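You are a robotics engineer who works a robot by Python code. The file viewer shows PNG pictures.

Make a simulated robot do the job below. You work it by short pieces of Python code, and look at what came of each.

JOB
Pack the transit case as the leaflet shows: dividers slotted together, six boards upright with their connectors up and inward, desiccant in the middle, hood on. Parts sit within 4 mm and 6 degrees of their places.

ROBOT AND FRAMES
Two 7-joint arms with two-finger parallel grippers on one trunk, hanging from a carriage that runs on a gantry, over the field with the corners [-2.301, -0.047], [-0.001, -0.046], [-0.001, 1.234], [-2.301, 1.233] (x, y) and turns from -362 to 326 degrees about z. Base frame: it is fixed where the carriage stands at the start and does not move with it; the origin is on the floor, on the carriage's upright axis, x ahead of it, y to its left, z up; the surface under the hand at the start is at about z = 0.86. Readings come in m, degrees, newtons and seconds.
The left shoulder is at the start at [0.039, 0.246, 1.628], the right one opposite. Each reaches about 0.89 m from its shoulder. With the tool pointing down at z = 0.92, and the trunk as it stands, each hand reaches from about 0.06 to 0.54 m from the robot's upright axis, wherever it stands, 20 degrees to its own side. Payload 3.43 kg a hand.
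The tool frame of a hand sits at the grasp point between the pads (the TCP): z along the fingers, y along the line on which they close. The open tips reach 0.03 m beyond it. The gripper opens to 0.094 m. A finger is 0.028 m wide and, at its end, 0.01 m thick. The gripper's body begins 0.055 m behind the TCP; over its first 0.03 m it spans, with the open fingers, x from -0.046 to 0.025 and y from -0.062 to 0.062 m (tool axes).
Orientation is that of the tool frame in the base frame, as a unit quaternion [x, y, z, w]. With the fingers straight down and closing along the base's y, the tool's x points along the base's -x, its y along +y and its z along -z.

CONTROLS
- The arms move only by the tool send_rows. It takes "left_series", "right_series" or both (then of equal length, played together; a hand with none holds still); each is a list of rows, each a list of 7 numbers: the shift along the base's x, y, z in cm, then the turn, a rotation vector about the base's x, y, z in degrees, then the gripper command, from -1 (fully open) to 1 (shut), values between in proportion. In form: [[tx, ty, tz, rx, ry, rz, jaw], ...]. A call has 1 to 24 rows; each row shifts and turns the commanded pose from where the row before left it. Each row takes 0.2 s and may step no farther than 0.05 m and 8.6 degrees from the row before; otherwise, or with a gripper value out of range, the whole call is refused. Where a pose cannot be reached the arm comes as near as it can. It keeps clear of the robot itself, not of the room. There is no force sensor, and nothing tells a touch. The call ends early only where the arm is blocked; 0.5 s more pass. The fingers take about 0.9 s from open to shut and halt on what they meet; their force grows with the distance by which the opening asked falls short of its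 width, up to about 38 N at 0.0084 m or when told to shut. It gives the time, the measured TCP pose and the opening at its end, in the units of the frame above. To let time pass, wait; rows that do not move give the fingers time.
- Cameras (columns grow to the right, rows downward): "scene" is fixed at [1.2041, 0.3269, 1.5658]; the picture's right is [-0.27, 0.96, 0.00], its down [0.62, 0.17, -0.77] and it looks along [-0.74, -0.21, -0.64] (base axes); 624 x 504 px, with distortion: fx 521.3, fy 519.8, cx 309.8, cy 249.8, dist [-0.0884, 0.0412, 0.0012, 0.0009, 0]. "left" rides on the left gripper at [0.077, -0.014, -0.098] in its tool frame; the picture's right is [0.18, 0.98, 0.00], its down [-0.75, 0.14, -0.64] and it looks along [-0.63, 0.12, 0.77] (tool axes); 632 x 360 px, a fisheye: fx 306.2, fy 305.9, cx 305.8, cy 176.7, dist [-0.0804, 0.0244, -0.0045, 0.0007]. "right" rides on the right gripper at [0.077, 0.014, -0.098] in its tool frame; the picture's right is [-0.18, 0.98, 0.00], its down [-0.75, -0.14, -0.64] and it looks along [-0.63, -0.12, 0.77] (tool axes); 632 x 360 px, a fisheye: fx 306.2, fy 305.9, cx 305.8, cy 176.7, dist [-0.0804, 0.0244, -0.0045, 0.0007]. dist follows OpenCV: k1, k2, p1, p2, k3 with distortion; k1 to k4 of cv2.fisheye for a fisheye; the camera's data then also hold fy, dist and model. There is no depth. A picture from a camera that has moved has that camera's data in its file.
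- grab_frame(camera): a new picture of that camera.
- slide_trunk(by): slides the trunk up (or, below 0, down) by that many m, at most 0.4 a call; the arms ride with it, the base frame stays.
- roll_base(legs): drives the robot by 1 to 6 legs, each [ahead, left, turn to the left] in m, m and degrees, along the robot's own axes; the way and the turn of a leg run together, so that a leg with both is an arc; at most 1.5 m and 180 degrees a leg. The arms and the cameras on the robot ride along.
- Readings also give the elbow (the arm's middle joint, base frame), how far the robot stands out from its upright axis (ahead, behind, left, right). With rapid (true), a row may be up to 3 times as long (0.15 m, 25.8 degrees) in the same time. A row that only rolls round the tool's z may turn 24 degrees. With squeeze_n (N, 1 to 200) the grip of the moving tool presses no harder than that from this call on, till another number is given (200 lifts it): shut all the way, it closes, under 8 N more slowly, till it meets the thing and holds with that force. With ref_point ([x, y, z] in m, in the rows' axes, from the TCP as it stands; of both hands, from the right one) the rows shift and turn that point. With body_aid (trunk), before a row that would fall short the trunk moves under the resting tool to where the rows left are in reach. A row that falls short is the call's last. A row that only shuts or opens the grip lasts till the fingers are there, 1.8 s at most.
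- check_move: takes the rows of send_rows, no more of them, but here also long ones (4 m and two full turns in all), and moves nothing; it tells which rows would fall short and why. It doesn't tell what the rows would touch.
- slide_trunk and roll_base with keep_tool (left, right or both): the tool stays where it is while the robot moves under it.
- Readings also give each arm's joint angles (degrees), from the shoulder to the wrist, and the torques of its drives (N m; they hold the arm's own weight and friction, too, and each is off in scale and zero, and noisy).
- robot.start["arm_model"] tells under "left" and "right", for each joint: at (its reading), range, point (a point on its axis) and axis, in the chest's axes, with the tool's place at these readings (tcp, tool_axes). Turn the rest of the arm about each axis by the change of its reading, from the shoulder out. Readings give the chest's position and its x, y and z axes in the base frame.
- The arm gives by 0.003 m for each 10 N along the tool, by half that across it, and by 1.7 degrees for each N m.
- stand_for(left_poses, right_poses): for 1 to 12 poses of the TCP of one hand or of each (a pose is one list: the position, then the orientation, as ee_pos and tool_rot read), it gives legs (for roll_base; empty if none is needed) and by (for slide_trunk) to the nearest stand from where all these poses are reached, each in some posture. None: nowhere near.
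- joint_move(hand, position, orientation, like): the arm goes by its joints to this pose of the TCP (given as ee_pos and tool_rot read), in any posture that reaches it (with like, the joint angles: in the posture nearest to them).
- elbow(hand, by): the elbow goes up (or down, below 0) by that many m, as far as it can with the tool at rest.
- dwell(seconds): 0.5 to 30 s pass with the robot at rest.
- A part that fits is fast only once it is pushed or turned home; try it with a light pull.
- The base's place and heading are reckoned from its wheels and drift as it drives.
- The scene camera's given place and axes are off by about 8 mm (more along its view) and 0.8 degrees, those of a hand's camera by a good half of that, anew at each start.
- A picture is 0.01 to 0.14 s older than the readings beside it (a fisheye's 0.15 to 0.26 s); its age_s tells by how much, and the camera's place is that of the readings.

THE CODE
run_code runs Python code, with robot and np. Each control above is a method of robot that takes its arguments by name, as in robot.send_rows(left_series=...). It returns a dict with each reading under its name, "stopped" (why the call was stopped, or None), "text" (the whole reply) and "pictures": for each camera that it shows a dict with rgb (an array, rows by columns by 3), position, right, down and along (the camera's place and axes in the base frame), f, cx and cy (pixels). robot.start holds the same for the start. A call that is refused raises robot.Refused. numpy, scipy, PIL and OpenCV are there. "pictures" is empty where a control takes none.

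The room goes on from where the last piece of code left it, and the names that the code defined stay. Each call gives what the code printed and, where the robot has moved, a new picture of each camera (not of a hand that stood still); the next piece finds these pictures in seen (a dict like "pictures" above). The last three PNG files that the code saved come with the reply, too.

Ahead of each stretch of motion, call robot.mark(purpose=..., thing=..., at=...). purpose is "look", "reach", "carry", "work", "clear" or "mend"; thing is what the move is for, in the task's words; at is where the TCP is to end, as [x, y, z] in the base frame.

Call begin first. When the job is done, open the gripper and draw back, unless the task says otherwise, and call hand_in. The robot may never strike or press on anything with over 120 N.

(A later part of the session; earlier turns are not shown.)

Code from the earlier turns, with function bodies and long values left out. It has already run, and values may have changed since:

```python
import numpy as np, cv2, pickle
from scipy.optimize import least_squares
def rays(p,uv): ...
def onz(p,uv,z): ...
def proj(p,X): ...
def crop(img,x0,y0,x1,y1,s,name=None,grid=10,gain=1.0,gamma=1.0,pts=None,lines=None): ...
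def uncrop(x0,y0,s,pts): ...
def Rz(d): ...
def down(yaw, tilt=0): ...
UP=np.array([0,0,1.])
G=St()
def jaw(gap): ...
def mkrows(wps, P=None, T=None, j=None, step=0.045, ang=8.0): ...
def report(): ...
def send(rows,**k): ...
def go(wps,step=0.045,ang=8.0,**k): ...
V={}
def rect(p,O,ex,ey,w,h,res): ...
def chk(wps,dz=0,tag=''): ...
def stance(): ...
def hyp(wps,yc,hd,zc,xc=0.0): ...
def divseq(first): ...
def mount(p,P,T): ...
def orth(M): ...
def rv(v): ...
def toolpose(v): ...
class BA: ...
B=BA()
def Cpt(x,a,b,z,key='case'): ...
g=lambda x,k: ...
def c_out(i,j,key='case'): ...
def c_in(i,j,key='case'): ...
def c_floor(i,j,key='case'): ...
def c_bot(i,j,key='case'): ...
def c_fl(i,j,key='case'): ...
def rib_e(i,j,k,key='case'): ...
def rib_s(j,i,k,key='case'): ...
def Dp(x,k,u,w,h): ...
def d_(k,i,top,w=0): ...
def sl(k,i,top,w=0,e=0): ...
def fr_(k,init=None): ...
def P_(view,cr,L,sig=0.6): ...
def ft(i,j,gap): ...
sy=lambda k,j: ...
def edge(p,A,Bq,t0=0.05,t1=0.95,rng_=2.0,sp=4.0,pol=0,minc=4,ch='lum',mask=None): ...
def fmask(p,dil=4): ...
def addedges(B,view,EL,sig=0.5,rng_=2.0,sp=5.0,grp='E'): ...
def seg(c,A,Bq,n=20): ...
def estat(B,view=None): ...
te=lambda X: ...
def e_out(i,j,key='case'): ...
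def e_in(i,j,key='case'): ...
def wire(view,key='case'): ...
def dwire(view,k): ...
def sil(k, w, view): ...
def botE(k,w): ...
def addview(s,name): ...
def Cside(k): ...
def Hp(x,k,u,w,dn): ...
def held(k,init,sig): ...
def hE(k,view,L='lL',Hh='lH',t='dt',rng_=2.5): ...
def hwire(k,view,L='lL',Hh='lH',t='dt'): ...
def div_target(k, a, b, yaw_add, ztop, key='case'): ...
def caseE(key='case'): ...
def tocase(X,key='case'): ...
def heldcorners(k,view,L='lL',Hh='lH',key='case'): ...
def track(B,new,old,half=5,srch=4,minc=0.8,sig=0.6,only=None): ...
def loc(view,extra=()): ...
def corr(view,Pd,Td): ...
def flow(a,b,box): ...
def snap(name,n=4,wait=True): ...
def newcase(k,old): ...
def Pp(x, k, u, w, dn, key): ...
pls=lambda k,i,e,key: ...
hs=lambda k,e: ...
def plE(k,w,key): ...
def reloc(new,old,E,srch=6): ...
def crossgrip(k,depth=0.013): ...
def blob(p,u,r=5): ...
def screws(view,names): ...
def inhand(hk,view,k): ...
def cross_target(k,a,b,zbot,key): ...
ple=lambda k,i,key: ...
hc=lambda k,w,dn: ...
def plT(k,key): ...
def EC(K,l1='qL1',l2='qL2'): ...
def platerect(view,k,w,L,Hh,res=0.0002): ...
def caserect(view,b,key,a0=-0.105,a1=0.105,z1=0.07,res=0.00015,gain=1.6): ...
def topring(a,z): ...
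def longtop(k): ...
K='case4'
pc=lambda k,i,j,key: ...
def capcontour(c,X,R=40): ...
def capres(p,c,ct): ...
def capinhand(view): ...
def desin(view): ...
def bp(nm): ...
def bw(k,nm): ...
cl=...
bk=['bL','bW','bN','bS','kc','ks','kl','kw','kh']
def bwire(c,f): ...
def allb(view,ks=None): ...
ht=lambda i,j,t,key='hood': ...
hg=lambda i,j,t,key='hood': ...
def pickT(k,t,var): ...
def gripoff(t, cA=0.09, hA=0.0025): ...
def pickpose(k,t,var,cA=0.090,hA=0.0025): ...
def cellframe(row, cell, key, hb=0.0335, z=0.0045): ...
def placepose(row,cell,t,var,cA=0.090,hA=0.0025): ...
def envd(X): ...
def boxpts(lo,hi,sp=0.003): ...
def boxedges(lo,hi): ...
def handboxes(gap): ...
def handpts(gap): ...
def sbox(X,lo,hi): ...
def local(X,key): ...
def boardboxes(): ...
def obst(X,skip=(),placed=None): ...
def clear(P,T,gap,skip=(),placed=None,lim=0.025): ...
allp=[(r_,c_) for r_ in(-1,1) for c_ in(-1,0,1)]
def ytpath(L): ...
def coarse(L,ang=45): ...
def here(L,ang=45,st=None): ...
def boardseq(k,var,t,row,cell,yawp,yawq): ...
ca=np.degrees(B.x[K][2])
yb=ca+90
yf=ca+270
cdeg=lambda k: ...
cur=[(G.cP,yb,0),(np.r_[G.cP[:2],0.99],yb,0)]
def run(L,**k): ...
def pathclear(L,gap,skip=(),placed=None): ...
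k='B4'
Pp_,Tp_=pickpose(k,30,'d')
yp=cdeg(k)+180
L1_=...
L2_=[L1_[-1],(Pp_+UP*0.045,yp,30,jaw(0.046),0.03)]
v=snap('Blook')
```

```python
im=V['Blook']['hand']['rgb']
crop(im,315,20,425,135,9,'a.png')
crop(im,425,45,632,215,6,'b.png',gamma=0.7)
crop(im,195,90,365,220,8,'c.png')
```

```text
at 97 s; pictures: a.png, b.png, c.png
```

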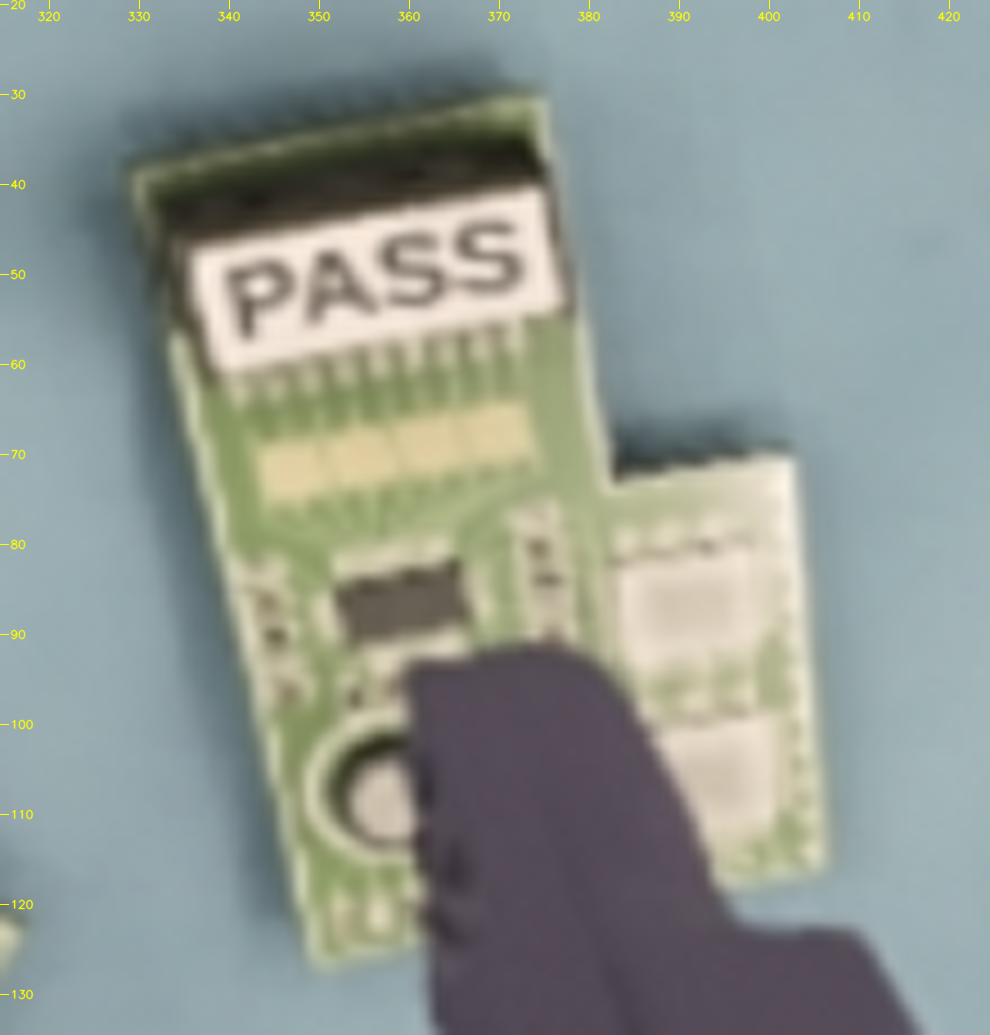

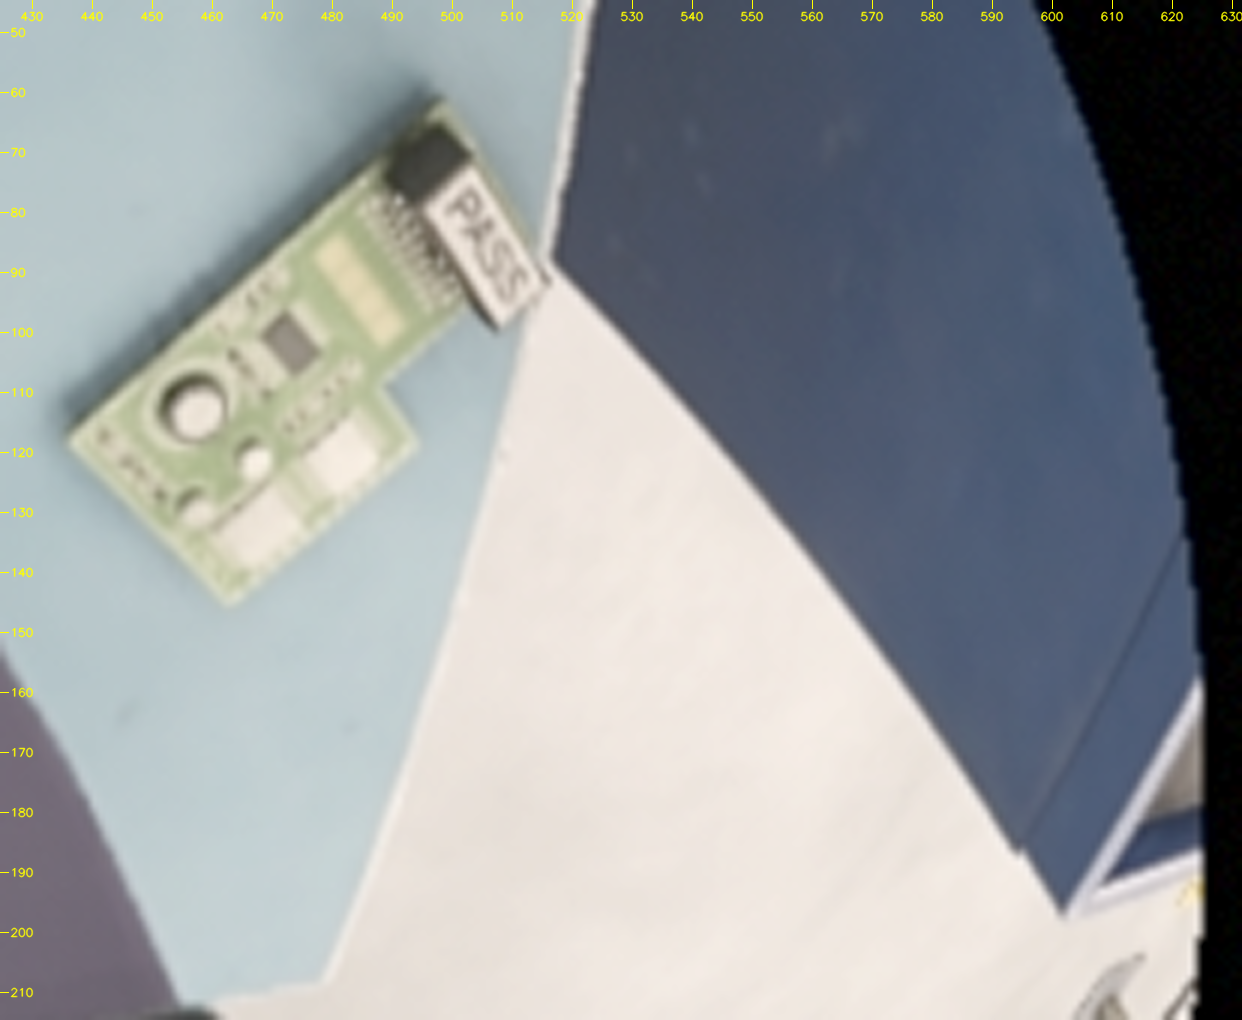

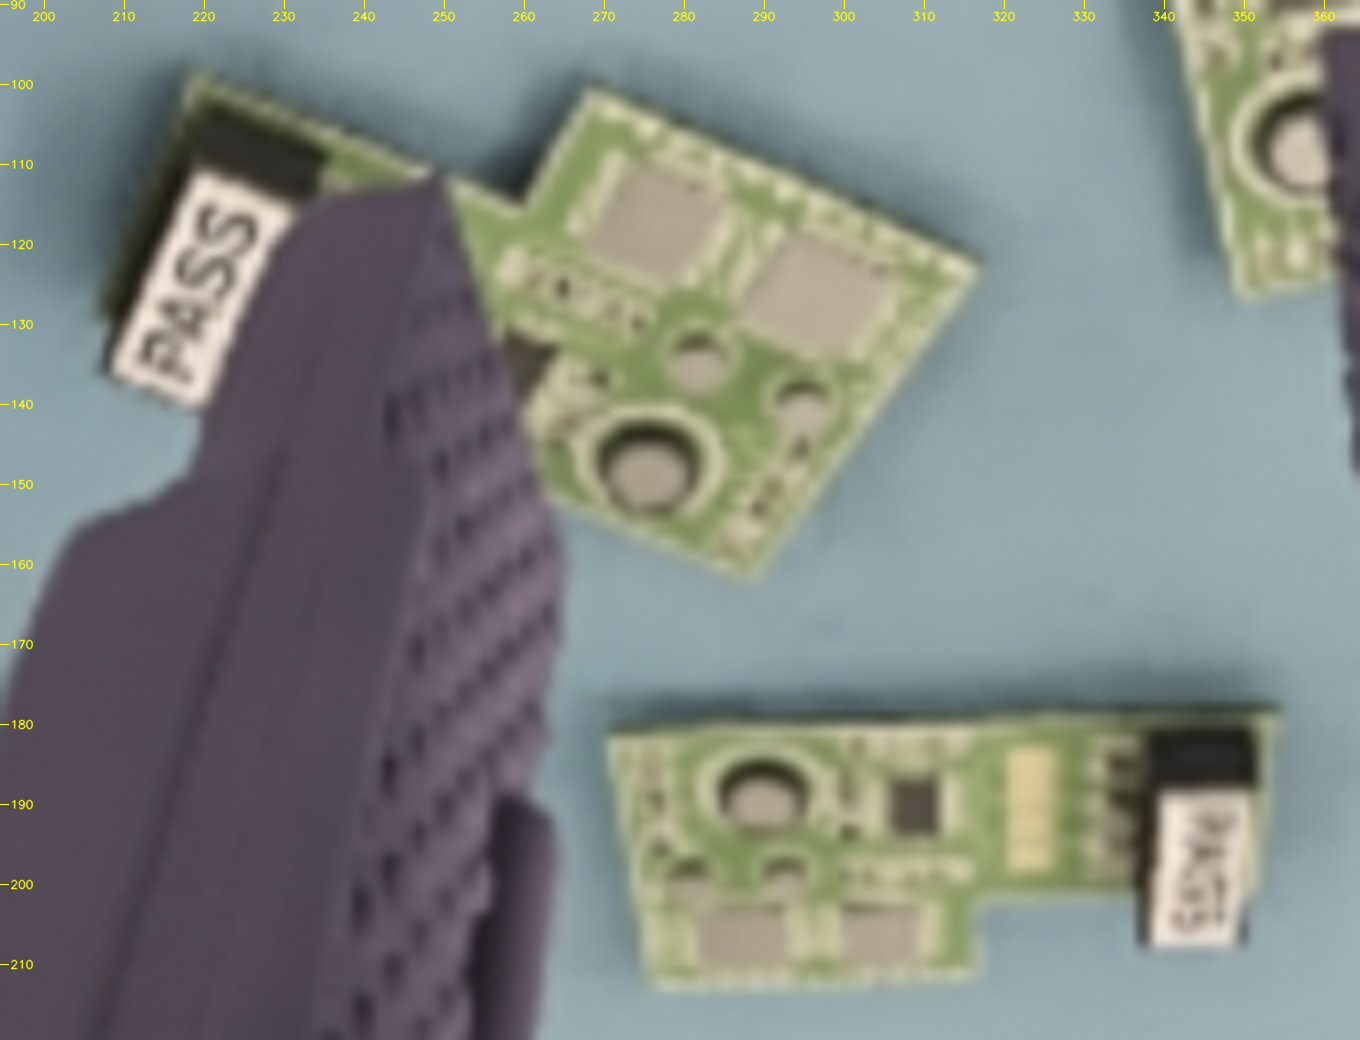

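```python
B.add('cap',[0.019,0.014,0.008],[0.01,0.01,0.005])
cap=lambda k:(lambda x:Cpt(x,*x['cap'],k))
def BP(view,cr,k,d,sig=0.6): P_(view,cr,[((cap(k) if nm=='cap' else bw(k,nm)),uv) for nm,uv in d.items()],sig)
BP('Blook',(315,20,9),'B4',{'n+':(129,171),'n-':(546,94),'ni':(611,486),'sh':(797,456),'w-':(830,868),'w+':(313,974),'k++':(172,248),'k+-':(556,183),'k--':(576,314),'k-+':(200,384),'j++':(153,208),'j+-':(541,134)})
BP('Blook',(425,45,6),'B2',{'w+':(64,438),'w-':(228,609),'sh':(421,441),'ni':(385,386),'n+':(441,98),'k++':(470,160),'k+-':(552,283),'k--':(497,332),'k-+':(418,208),'j++':(438,118),'j-+':(385,168),'cap':(197,410)})
BP('Blook',(195,90,8),'B5',{'n-':(196,72),'ni':(525,208),'sh':(592,88),'w-':(982,265),'w+':(751,586),'k+-':(194,160),'k++':(101,372),'j+-':(207,100),'j--':(329,152),'cap':(647,477)})
BP('Blook',(195,90,8),'B6',{'w+':(607,735),'w-':(652,993),'sh':(980,978),'ni':(978,903),'n+':(1281,712),'k++':(1257,785),'k-+':(1146,785),'k--':(1140,950),'k+-':(1248,949),'j++':(1256,729),'j-+':(1146,731),'cap':(762,803)})
for k,uv in (('B1',(303,107)),('B2',(870,224)),('B3',(330,375)),('B4',(735,393)),('B5',(776,576)),('B6',(995,606))): BP('scene',(235,155,9),k,{'cap':uv})
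cab=fr_('cab',[-0.05,0.13,0.965]); B.pt('Blook',cab,uncrop(425,45,6,(1064,915))[0],0.7); B.pt('scene',cab,(363,122),1.0)
P_('Blook',(0,0,2),[(ht(-1,1,0),(316,147)),(ht(-1,1,1),(264,217))],0.8)
B.solve(it=3); B.show(['mount','scene','zT','cab','bt','cap','d_Blook']+bk)
Pp_,Tp_=pickpose('B4',30,'d'); yp=cdeg('B4')+180
L2_=[(G.cP,*G.yt),(Pp_+UP*0.04,yp,30,jaw(0.046),0.03)]; print(pathclear(L2_,0.046))
run(L2_); v=snap('B4pre')
crop(v['hand']['rgb'],230,0,400,140,8,'a.png',lines=allb('B4pre',['B4'])); crop(v['hand']['rgb'],230,0,400,140,8,'b.png')
```

```text
rms 0.4871722756026295 n 4253
  out L1pre (433, 234) [287.9  58.1] [2.2 0.2]
  out L2home (254, 745) [223.1 185.9] [-0.5  2. ]
  out C1hov (178, 992) [225.  141.3] [ 1.5 -0.8]
  out Dhov TC2hov(1015, 131) [345.3  25.5] [ 2.8 -0.2]
  out Dhov TC2hov(1104, 129) [358.2  24.4] [ 3.1 -0.4]
  out scene  [363. 122.] [ 0.1 -3.6]
mount [-7.7 -3.2 10.4 -2.2 -2.  -1.3] +- [0.3 0.2 0.7 0.9 1.  1.3]
scene [-10.3  -5.7  -1.   -2.3   2.7  -9.6] +- [1.3 1.8 2.  2.2 1.4 1.3]
zT [859.8] +- [0.9]
cab [-72.3 127.7 963.8] +- [3.7 2.4 1.8]
bt [4.2] +- [0.5]
cap [19.  15.3  7.1] +- [0.4 0.4 0.6]
d_Blook [ 0.1 -0.6 -0.5 -0.8 -1.7  0.8] +- [0.6 0.6 0.6 2.1 2.  2.3]
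bL [83.6] +- [0.3]
bW [51.9] +- [0.3]
bN [35.] +- [0.3]
bS [46.] +- [0.3]
kc [73.9] +- [0.3]
ks [8.5] +- [0.2]
kl [15.5] +- [0.1]
kw [6.2] +- [0.1]
kh [15.2] +- [0.5]

t 98.7 stopped None P [ 0.1875 -0.0075  0.9348] err mm [ 0.5 -1.2  0.1] deg [0.12 0.04 0.23] gap 0.0455 q [-42.8  41.5 -78.   84.8  57.4  -4.2  30.9] elbow [0.3915, -0.0813, 1.3698] tau [-14.67, 5.79, -4.46, 2.98, 0.34, 0.32, -0.05]
at 99 s; pictures: scene, right, a.png, b.png
```

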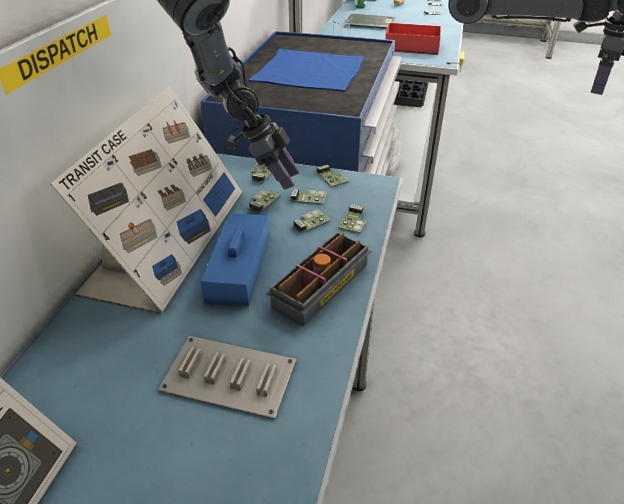

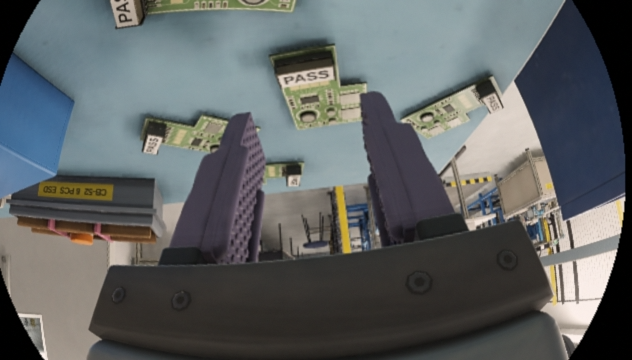

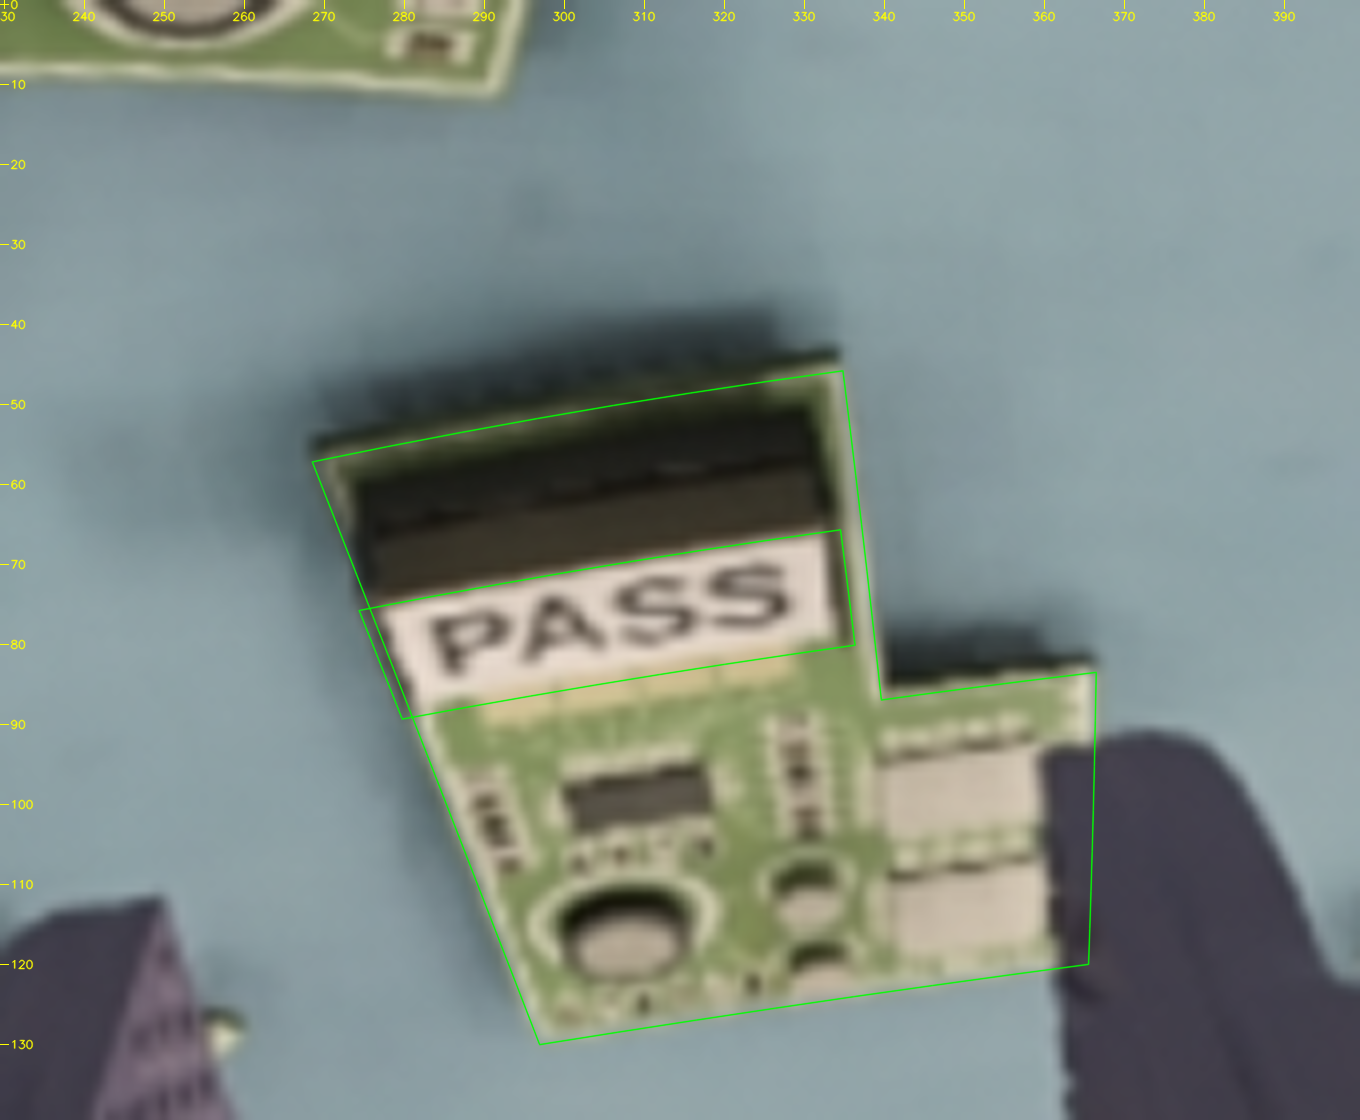

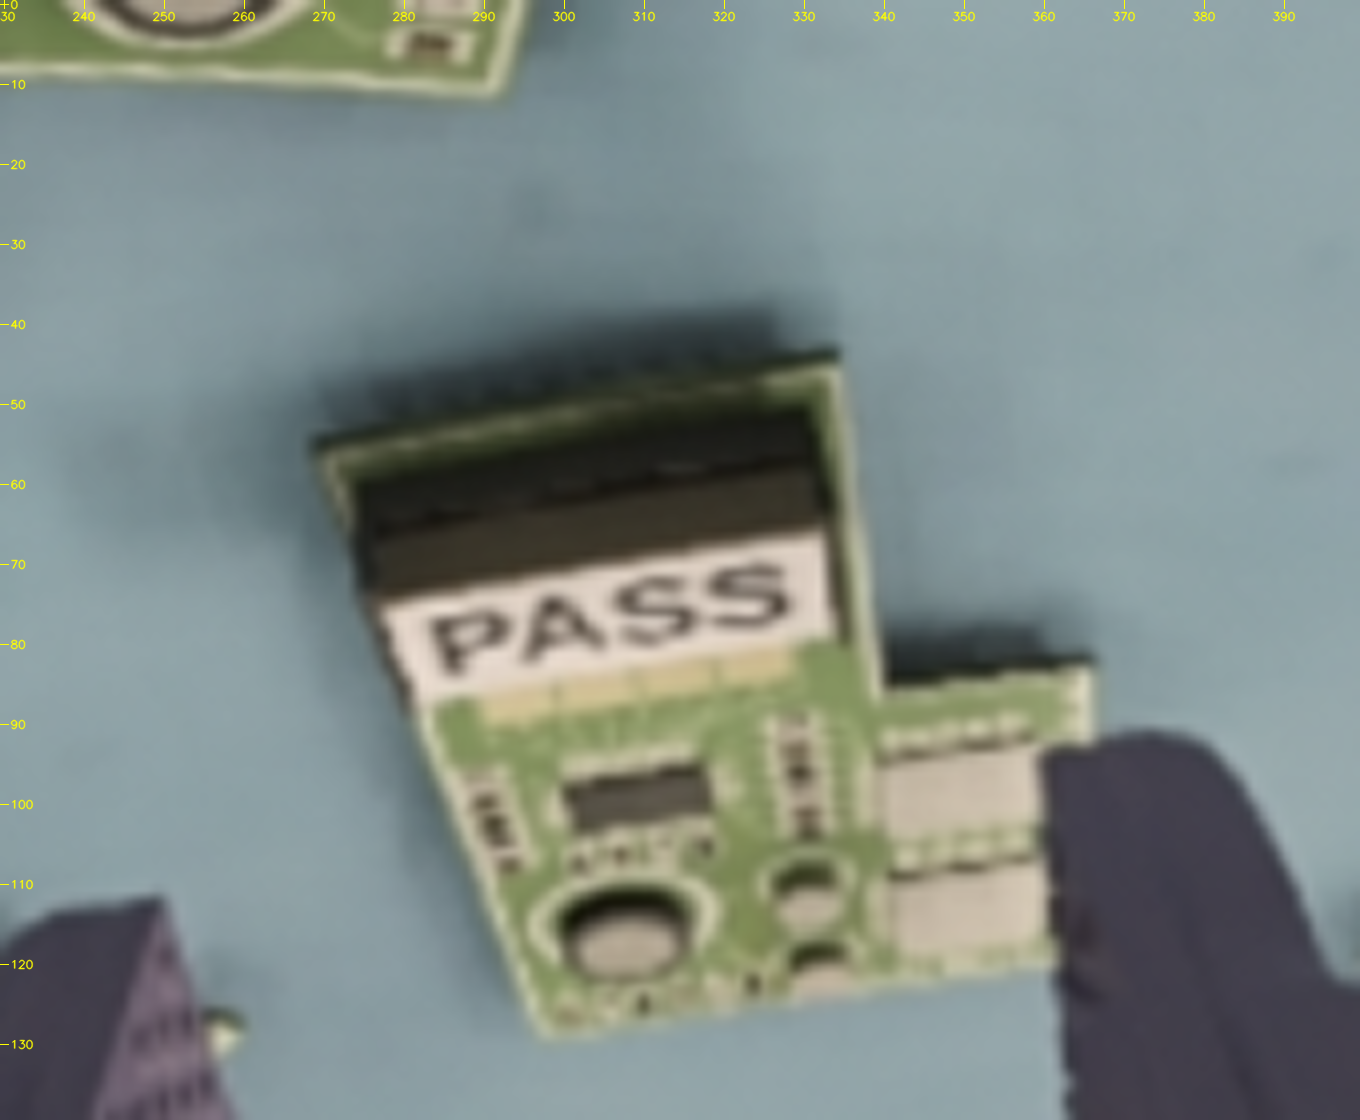

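```python
BP('B4pre',(230,0,8),'B4',{'n+':(316,456),'n-':(841,366),'ni':(882,692),'sh':(1096,668),'w+':(539,1040),'k++':(366,608),'k+-':(836,527),'k--':(849,638),'k-+':(402,712),'j++':(353,487),'j+-':(812,404),'cap':(626,950)})
BP('B4pre',(230,0,8),'B3',{'w+':(503,100)})
P_('B4pre',(0,0,1),[(ht(-1,1,0),(74,101)),(ht(-1,1,1),(59,174))],1.0)
B.solve(it=3,verbose=False); B.show(['mount','zT','bt','cap','d_B4pre']+bk)
GR={}  # grips: t,cA,hA
GR['B4']=(30,0.087,0.0036)
Pp_,Tp_=pickpose('B4',30,'d',*GR['B4'][1:]); Pc,Tc=corr('B4pre',Pp_,Tp_); print(Pp_,Pc)
go([(Pc+UP*0.012,Tc,jaw(0.044),0.015),(Pc+UP*0.003,None,None,0.005),(Pc+UP*0.0005,None,None)]); v=snap('B4at')
crop(v['hand']['rgb'],230,50,410,190,7,'a.png',lines=allb('B4at',['B4'])); crop(v['hand']['rgb'],230,50,410,190,7,'b.png')
```

```text
mount [-7.6 -3.2 10.3 -2.2 -2.1 -1. ] +- [0.3 0.2 0.7 0.8 1.  1.2]
zT [859.8] +- [0.8]
bt [4.] +- [0.4]
cap [19.  15.3  7.1] +- [0.4 0.3 0.5]
d_B4pre [ 0.  -0.4  0.7 -0.   0.  -1.9] +- [0.5 0.6 0.5 2.4 2.2 3.1]
bL [83.6] +- [0.3]
bW [51.9] +- [0.3]
bN [35.] +- [0.2]
bS [46.] +- [0.3]
kc [74.] +- [0.3]
ks [8.6] +- [0.2]
kl [15.4] +- [0.1]
kw [6.1] +- [0.1]
kh [15.1] +- [0.4]
[ 0.1868 -0.0032  0.8959] [ 0.1857 -0.0009  0.8952]
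t 100.7 stopped None P [ 0.1877 -0.0014  0.8963] err mm [ 2.  -0.5  0.6] deg [ 0.09  0.02 -0.27] gap 0.0437 q [-40.2  36.6 -76.   75.8  53.8  -2.3  34.5] elbow [0.3689, -0.0772, 1.345] tau [-14.38, 5.41, -3.9, 2.82, 0.44, 0.37, -0.09]
at 101 s; pictures: scene, right, a.png, b.png
```

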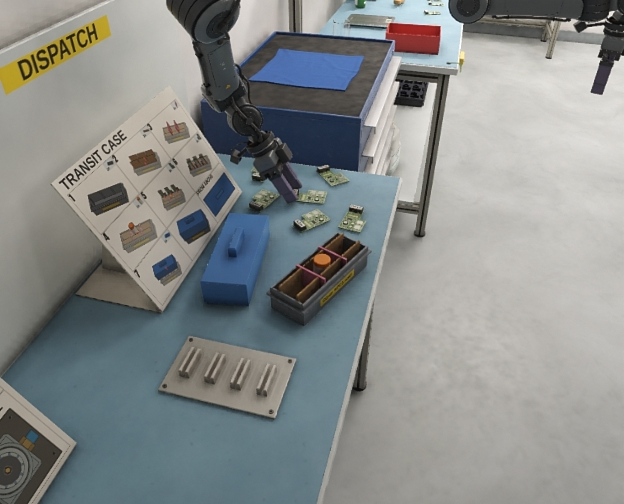

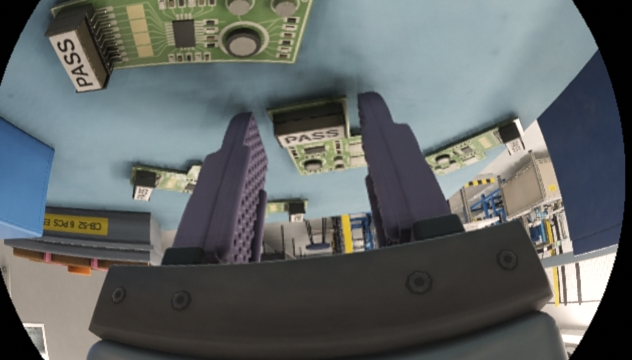

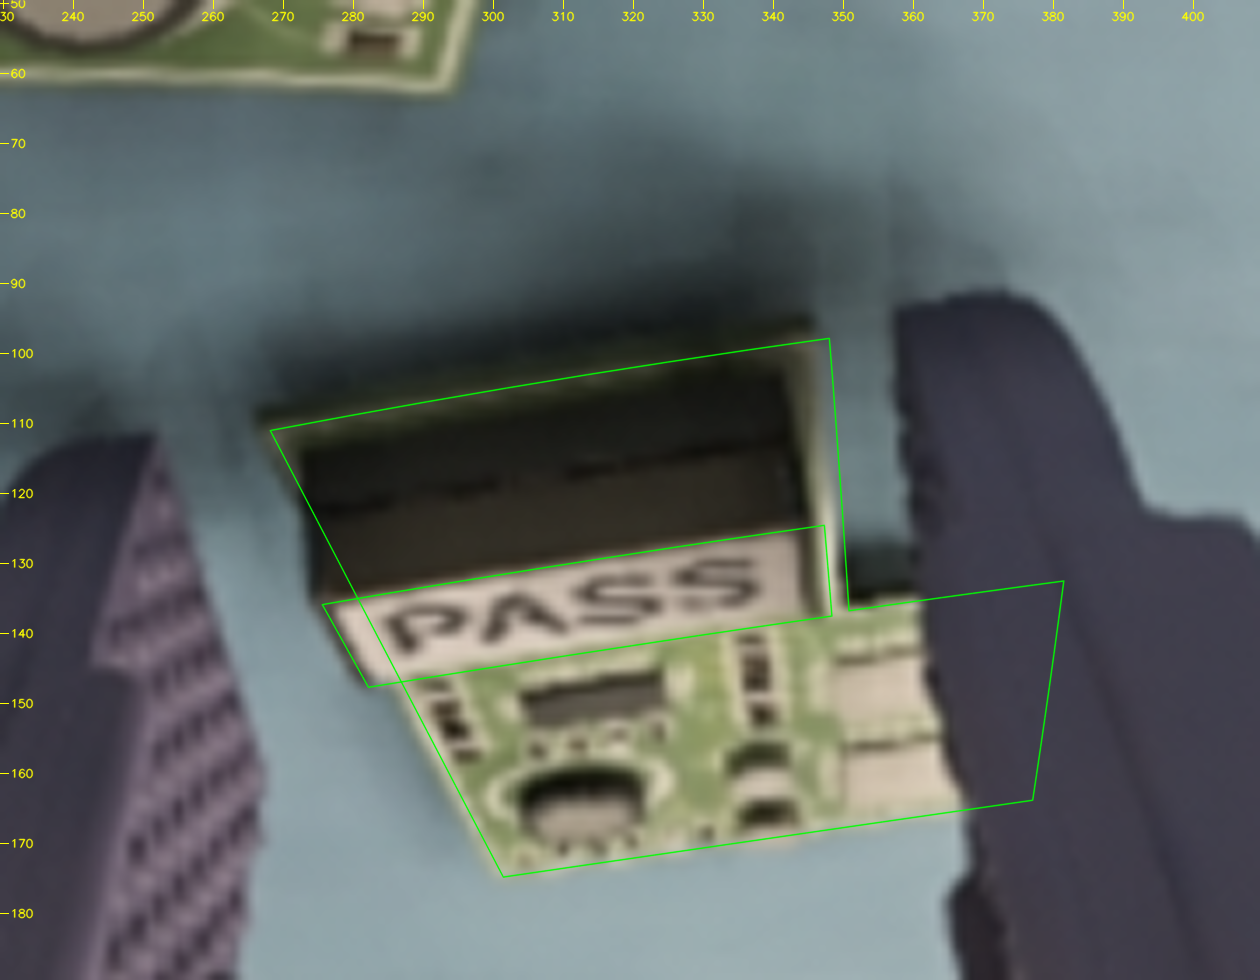

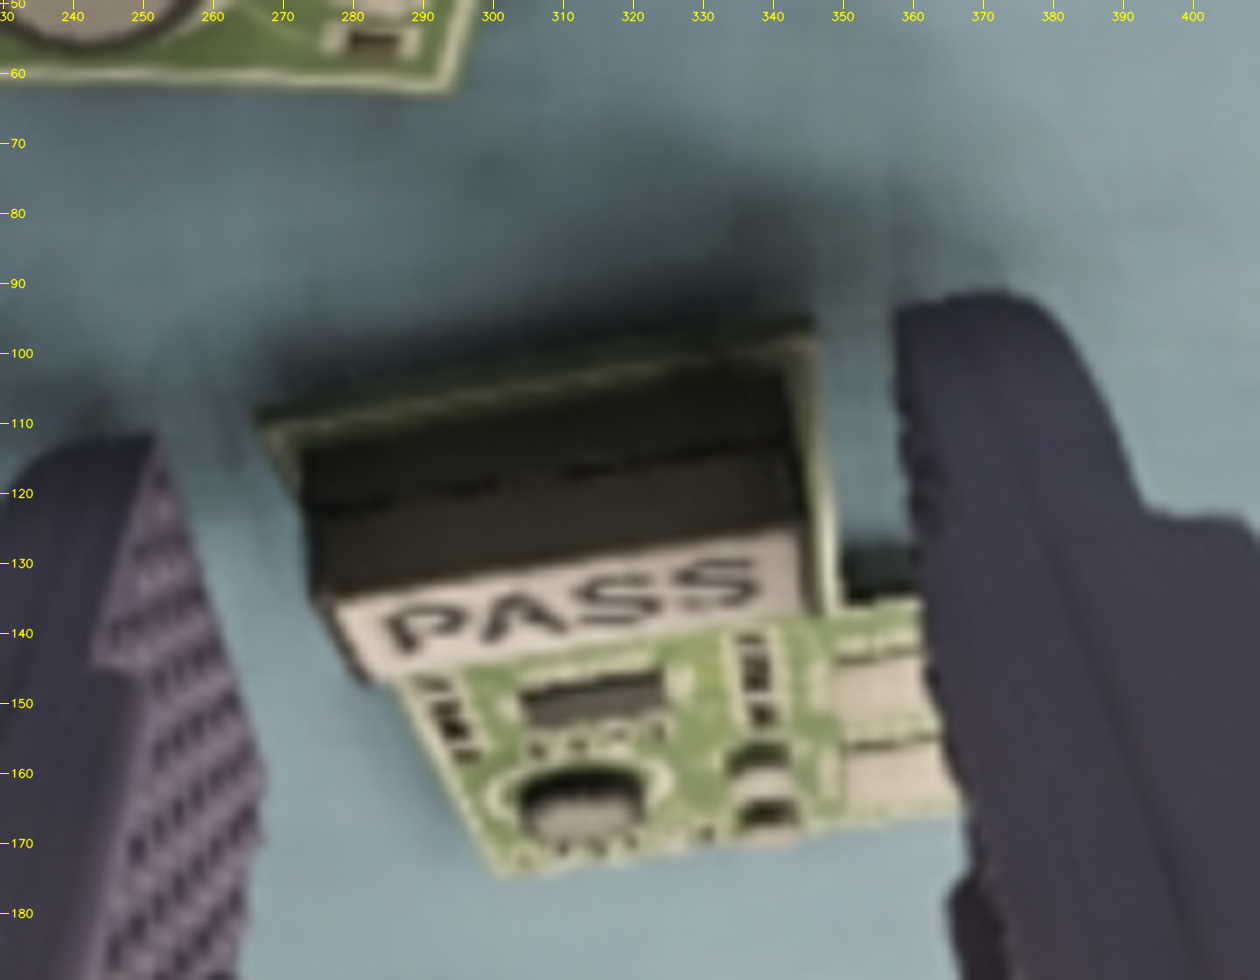

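```python
BP('B4at',(230,50,7),'B4',{'n+':(262,428),'n-':(819,339),'ni':(842,608),'w+':(497,879),'k++':(311,604),'k+-':(813,523),'k--':(821,617),'k-+':(361,688),'j++':(299,455),'j+-':(781,368),'cap':(582,820)})
BP('B4at',(230,50,7),'B3',{'w+':(455,96)})
B.solve(it=3,verbose=False); B.show(['mount','zT','bt','d_B4at']+bk)
def fingerinboard(view,k,var='d'):
    Pt,Tt=B.tool(view); sg=1 if var=='d' else -1
    A=local((Pt+Tt@[sg*0.0136,0,0.0296])[None],k)[0]; Bq=local((Pt+Tt@[-sg*0.0136,0,0.0296])[None],k)[0]; ax=Rz(-cdeg(k))@Tt[:,1]
    print('A',np.round(A*1000,1),'B',np.round(Bq*1000,1),'closing axis',np.round(ax,4),'tip face over PCB end',round((A[2]+(Bq[2]-A[2])*(g(B.x,'bL')-A[0])/(Bq[0]-A[0])-g(B.x,'bt'))*1000,1)); return A
A=fingerinboard('B4at','B4')
crop(V['B4at']['hand']['rgb'],30,0,320,110,5,'a.png',lines=allb('B4at',['B3']))
```

```text
mount [-7.7 -3.2 10.3 -2.2 -2.  -1. ] +- [0.3 0.2 0.6 0.8 1.  1.2]
zT [859.8] +- [0.7]
bt [4.] +- [0.4]
d_B4at [-0.5  0.   0.1 -0.4  0.7 -1.1] +- [0.4 0.6 0.4 2.3 2.4 3.2]
bL [83.6] +- [0.3]
bW [51.9] +- [0.2]
bN [35.] +- [0.2]
bS [46.1] +- [0.3]
kc [74.] +- [0.2]
ks [8.7] +- [0.2]
kl [15.4] +- [0.1]
kw [6.2] +- [0.1]
kh [15.1] +- [0.4]
A [85.9  9.2  4. ] B [62.3  9.3 17.6] closing axis [-0.0055 -1.      0.0005] tip face over PCB end 1.3
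at 101 s; pictures: a.png
```

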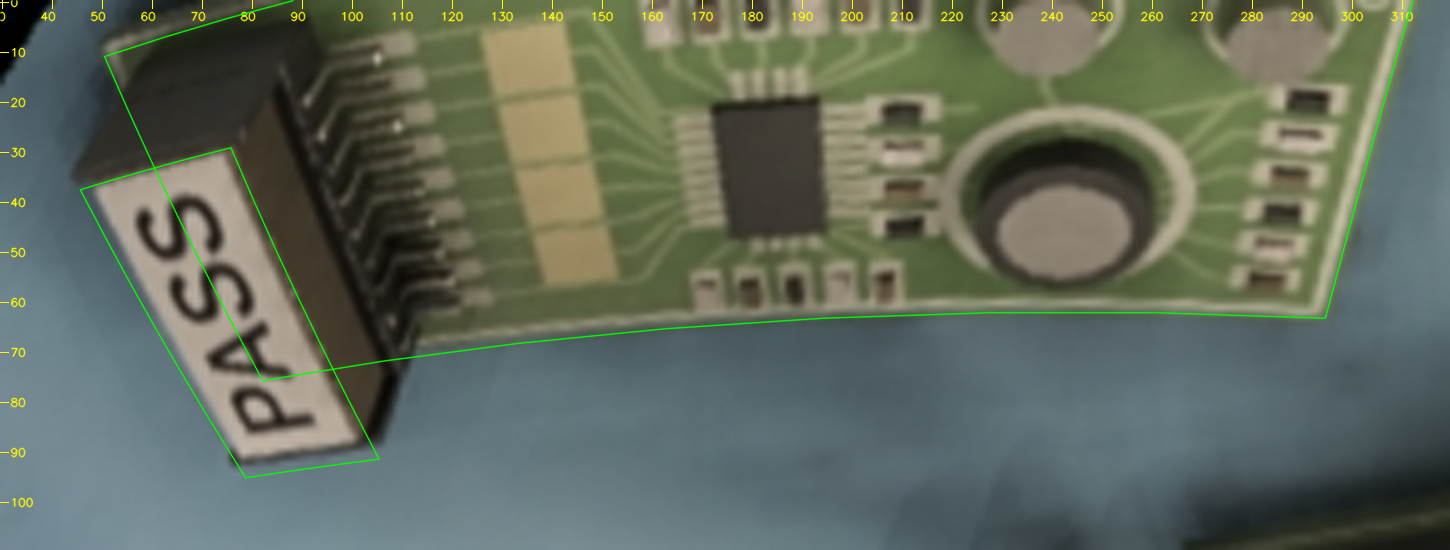

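```python
BP('B4at',(30,0,5),'B3',{'k+-':(74,178),'k--':(243,142),'k-+':(383,442),'k++':(233,467),'n-':(103,48),'cap':(1064,232)})
go([(None,None,1.0)],squeeze_n=22); v=snap('B4grip',wait=False)
Pq_,Tq_=placepose(-1,1,30,'d',*GR['B4'][1:])
robot.mark(purpose='carry',thing='board',at=list(map(float,Pq_)))
go([(G.cP+UP*0.006,None,None),(G.cP+UP*0.04,None,None,0.02)]); v=snap('B4up',wait=False)
print(flow(V['B4grip']['hand']['rgb'],v['hand']['rgb'],(280,120,340,150)),flow(V['B4grip']['hand']['rgb'],v['hand']['rgb'],(295,145,340,170)))
crop(V['B4grip']['hand']['rgb'],230,50,410,190,6,'a.png'); crop(v['hand']['rgb'],230,50,410,190,7,'b.png')
```

```text
t 102.5 stopped None P [ 0.1878 -0.0016  0.8964] err mm [ 2.1 -0.7  0.7] deg [ 0.12 -0.   -0.19] gap 0.0301 q [-40.3  36.6 -76.   75.9  53.8  -2.3  34.5] elbow [0.3689, -0.0772, 1.345] tau [-14.58, 4.32, -3.8, 1.98, 0.43, 0.32, 0.07]
t 103.6 stopped None P [ 0.1883 -0.0011  0.9369] err mm [ 2.6 -0.2  1.2] deg [ 0.12 -0.   -0.19] gap 0.03 q [-42.1  41.6 -78.5  85.6  57.7  -5.1  30.9] elbow [0.3961, -0.0817, 1.365] tau [-14.19, 4.75, -3.65, 2.76, 0.52, 0.53, -0.05]
(array([0.07, 0.1 ], dtype=float32), 0.994) (array([0.02, 0.05], dtype=float32), 0.995)
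at 104 s; pictures: scene, right, a.png, b.png
```

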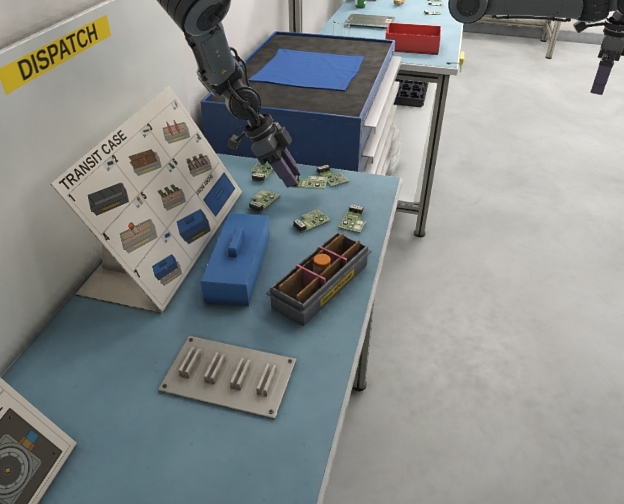

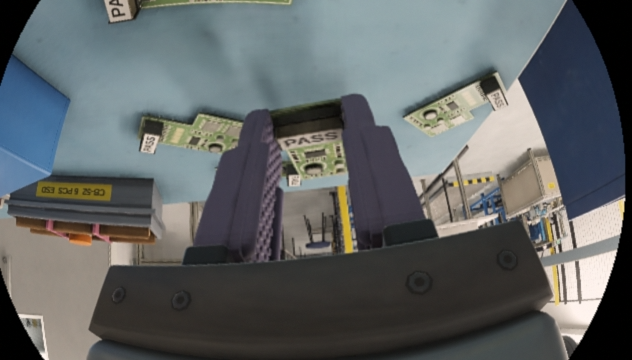

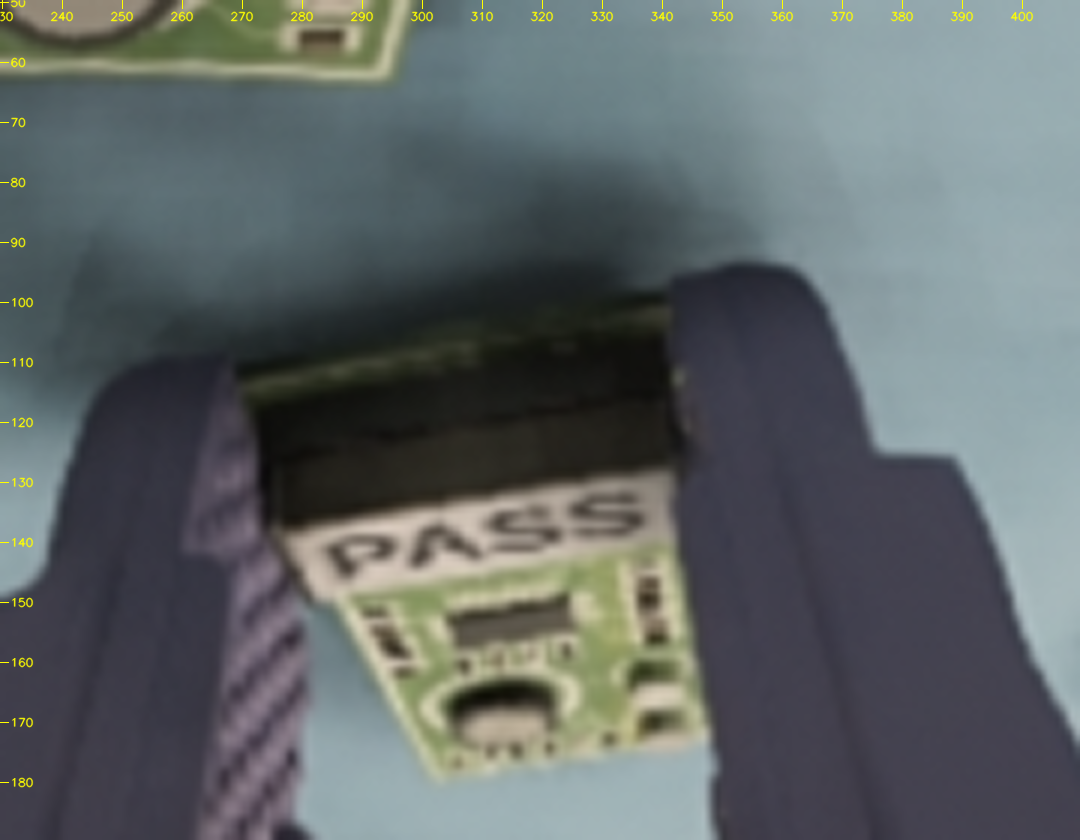

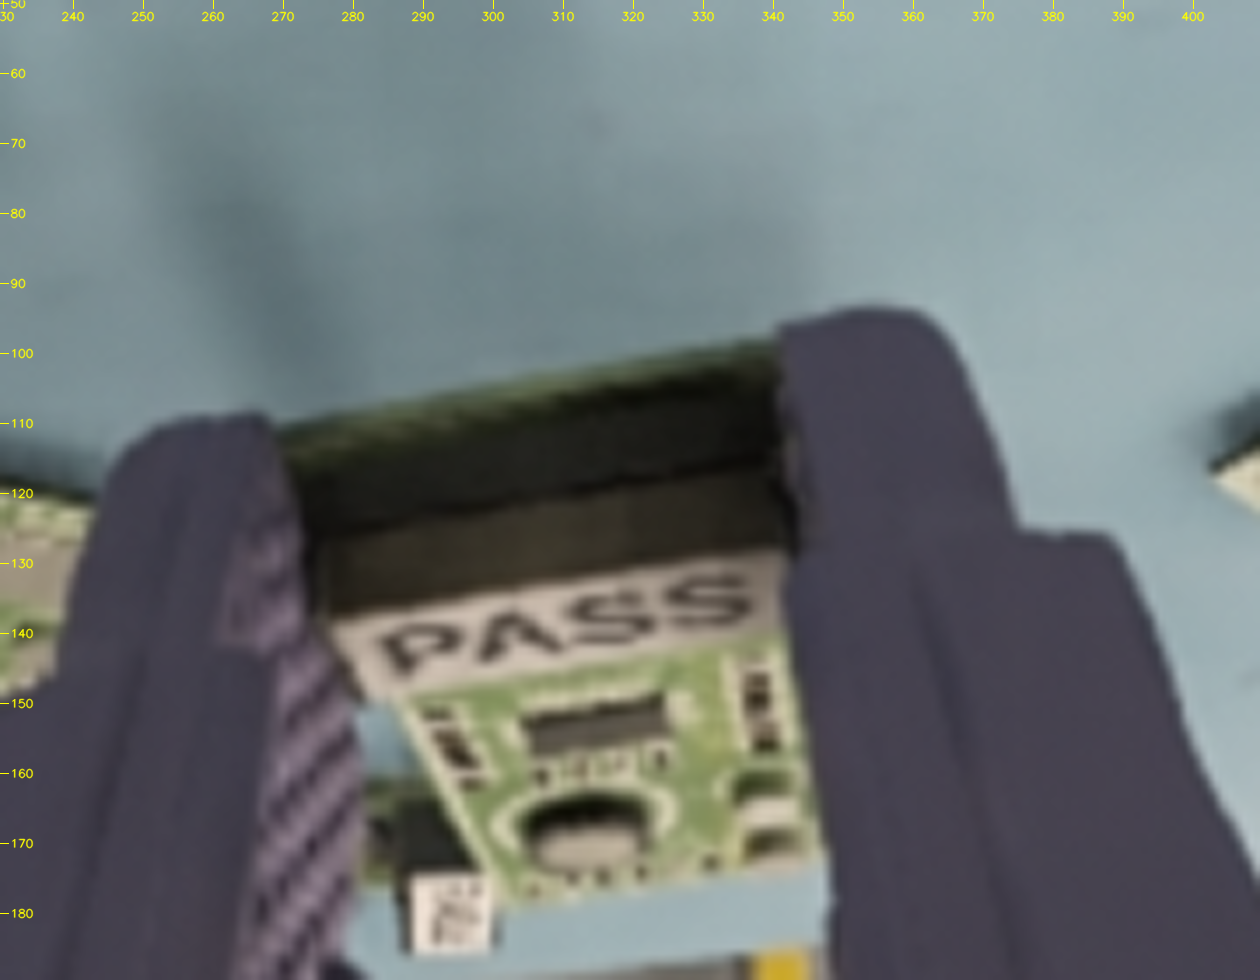

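```python
def rel_board(view,k):
    Pt,Tt=B.tool(view); O=Cpt(B.x,0,0,0,k); R=Rz(cdeg(k)); return Tt.T@(O-Pt),Tt.T@R
# reference features on the board, from the view B4at
cref=B.cam('B4at'); zt=g(B.x,'zT'); FE=[]
for uv,h in (((415,632),0.0151),((515,615),0.0151),((620,598),0.0151),((715,583),0.0151),((592,700),0.0052),((582,812),0.0071),((450,722),0.0045),((758,682),0.0045),((762,775),0.006),((770,822),0.006),((520,858),0.004),((700,835),0.0045)):
    u=uncrop(230,50,7,uv)[0]; FE.append(local(onz(cref,u,zt+h),'B4')[0])
Oref,Rref=rel_board('B4at','B4'); camT=B.handcam(np.zeros(3),np.eye(3)); lum=lambda im:im.astype(np.float32)@np.float32([.299,.587,.114])
REF=dict(img=lum(cref['rgb']),O=Oref,R=Rref,FE=FE)
def boardfit(view,O,R,sigp=0.002,sigr=0.04,half=5,srch=7,ref=None,verbose=True,prior=None):
    ref=ref or REF; c=B.handcam(np.zeros(3),np.eye(3),base=V[view]['hand']); I=lum(c['rgb']); mk=fmask(c,1); piv=np.array([g(B.x,'kc'),g(B.x,'ks'),0.01]); O0,R0=prior or (O,R)
    for it in range(2):
        ob=[]
        for F in ref['FE']:
            u=proj(c,O+R@F)[0]
            if not(6<u[0]<625 and 6<u[1]<350) or mk[int(u[1]),int(u[0])]: continue
            k=4; a=np.arange(-half*k,half*k+1)/k; U,W=np.meshgrid(u[0]+a,u[1]+a); d=rays(c,np.c_[U.ravel(),W.ravel()])@R; o=(c['position']-O)@R
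            Xb=o+d*((F[2]-o[2])/d[:,2])[:,None]; q=proj(c,Xb@ref['R'].T+ref['O']).astype(np.float32)
            tp=cv2.remap(ref['img'],q[:,0].reshape(U.shape),q[:,1].reshape(U.shape),cv2.INTER_CUBIC); sr_=srch if it==0 else 2
            a=np.arange(-(half+sr_)*k,(half+sr_)*k+1)/k; U,W=np.meshgrid(u[0]+a,u[1]+a)
            m=cv2.matchTemplate(cv2.remap(I,U.astype(np.float32),W.astype(np.float32),cv2.INTER_CUBIC),tp,cv2.TM_CCOEFF_NORMED); _,mx,_,lc=cv2.minMaxLoc(m)
            if mx>0.7: ob.append((F,u+np.array(lc)/k-sr_,mx))
        Fs=np.array([o[0] for o in ob]); Us=np.array([o[1] for o in ob])
        def pose(p): R1=R0@rv(p[3:]); return O0+R0@(piv+p[:3])-R1@piv,R1
        def f(p): O1,R1=pose(p); return np.r_[((proj(c,Fs@R1.T+O1)-Us)/0.35).ravel(),p[:3]/sigp,p[3:]/sigr]
        so=least_squares(f,np.zeros(6),loss='soft_l1',x_scale=[1e-3]*3+[1e-2]*3); O,R=pose(so.x)
    if verbose: print(view,'n',len(ob),'ncc %.2f'%np.mean([o[2] for o in ob]),'rms px %.2f'%(0.35*np.sqrt(np.mean(so.fun[:-6]**2))),'shift mm',np.round(so.x[:3]*1000,1),'deg',np.round(np.degrees(so.x[3:]),2))
    return O,R
HO,HR=boardfit('B4up',Oref,Rref)
def heldb(P,T,nm): return P+T@(HO+HR@np.array(bp(nm)(B.x) if isinstance(nm,str) else nm))
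print('finger B in board',HR.T@(np.array([-0.0136,0,0.0296])-HO)*1000,'A',HR.T@(np.array([0.0136,0,0.0296])-HO)*1000)
def btarget(row,cell,z,hb=0.0318,key=None):
    O,R=cellframe(row,cell,key or K,hb,z); T=R@HR.T; return O-T@HO,T
def yawtilt(T):
    yaw=np.degrees(np.arctan2(-T[0,1],T[1,1])); z=Rz(-yaw)@T[:,2]; return yaw,np.degrees(np.arctan2(z[0],-z[2]))
Ph,Th=btarget(-1,1,0.067); yq,tq=yawtilt(Th); print(Ph,yq,tq)
def boardclear(L):
    Xb=np.vstack([boxpts(*b_,0.004) for b_ in boardboxes()])@HR.T+HO; best={}
    for w in ytpath(L):
        for k,d in obst(Xb@w[1].T+w[0],skip=(G.hold,)).items(): best[k]=min(best.get(k,1),d.min())
    return ' '.join('%s:%.0f'%(k,d*1000) for k,d in sorted(best.items(),key=lambda e:e[1]) if d<0.03)
G.hold='B4'; G.onTable.discard('B4'); G.cab=(-0.06,0.97); yp=G.yt[0]
L=[(G.cP,yp,30),(np.array([0.25,0.03,1.01]),yp-8,0,None),(Ph+UP*0.016,yq,tq,None)]
print(here(L+[(Ph,yq,tq),(Ph-UP*0.063,yq,tq)]),'|',pathclear(L,0.03),'|',boardclear(L))
```

```text
B4up n 12 ncc 0.95 rms px 0.20 shift mm [-2.1  0.7  0.3] deg [0.45 1.66 0.74]
finger B in board [64.1798  8.7698 17.0336] A [88.0872  8.221   4.0729]
[0.542  0.1239 1.0171] 66.88065131854556 -61.53786978631005
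5 rows: 5 [(1 is at the shoulder) 0.008 0.0] |  | case:15 des:25
at 104 s; pictures: scene
```

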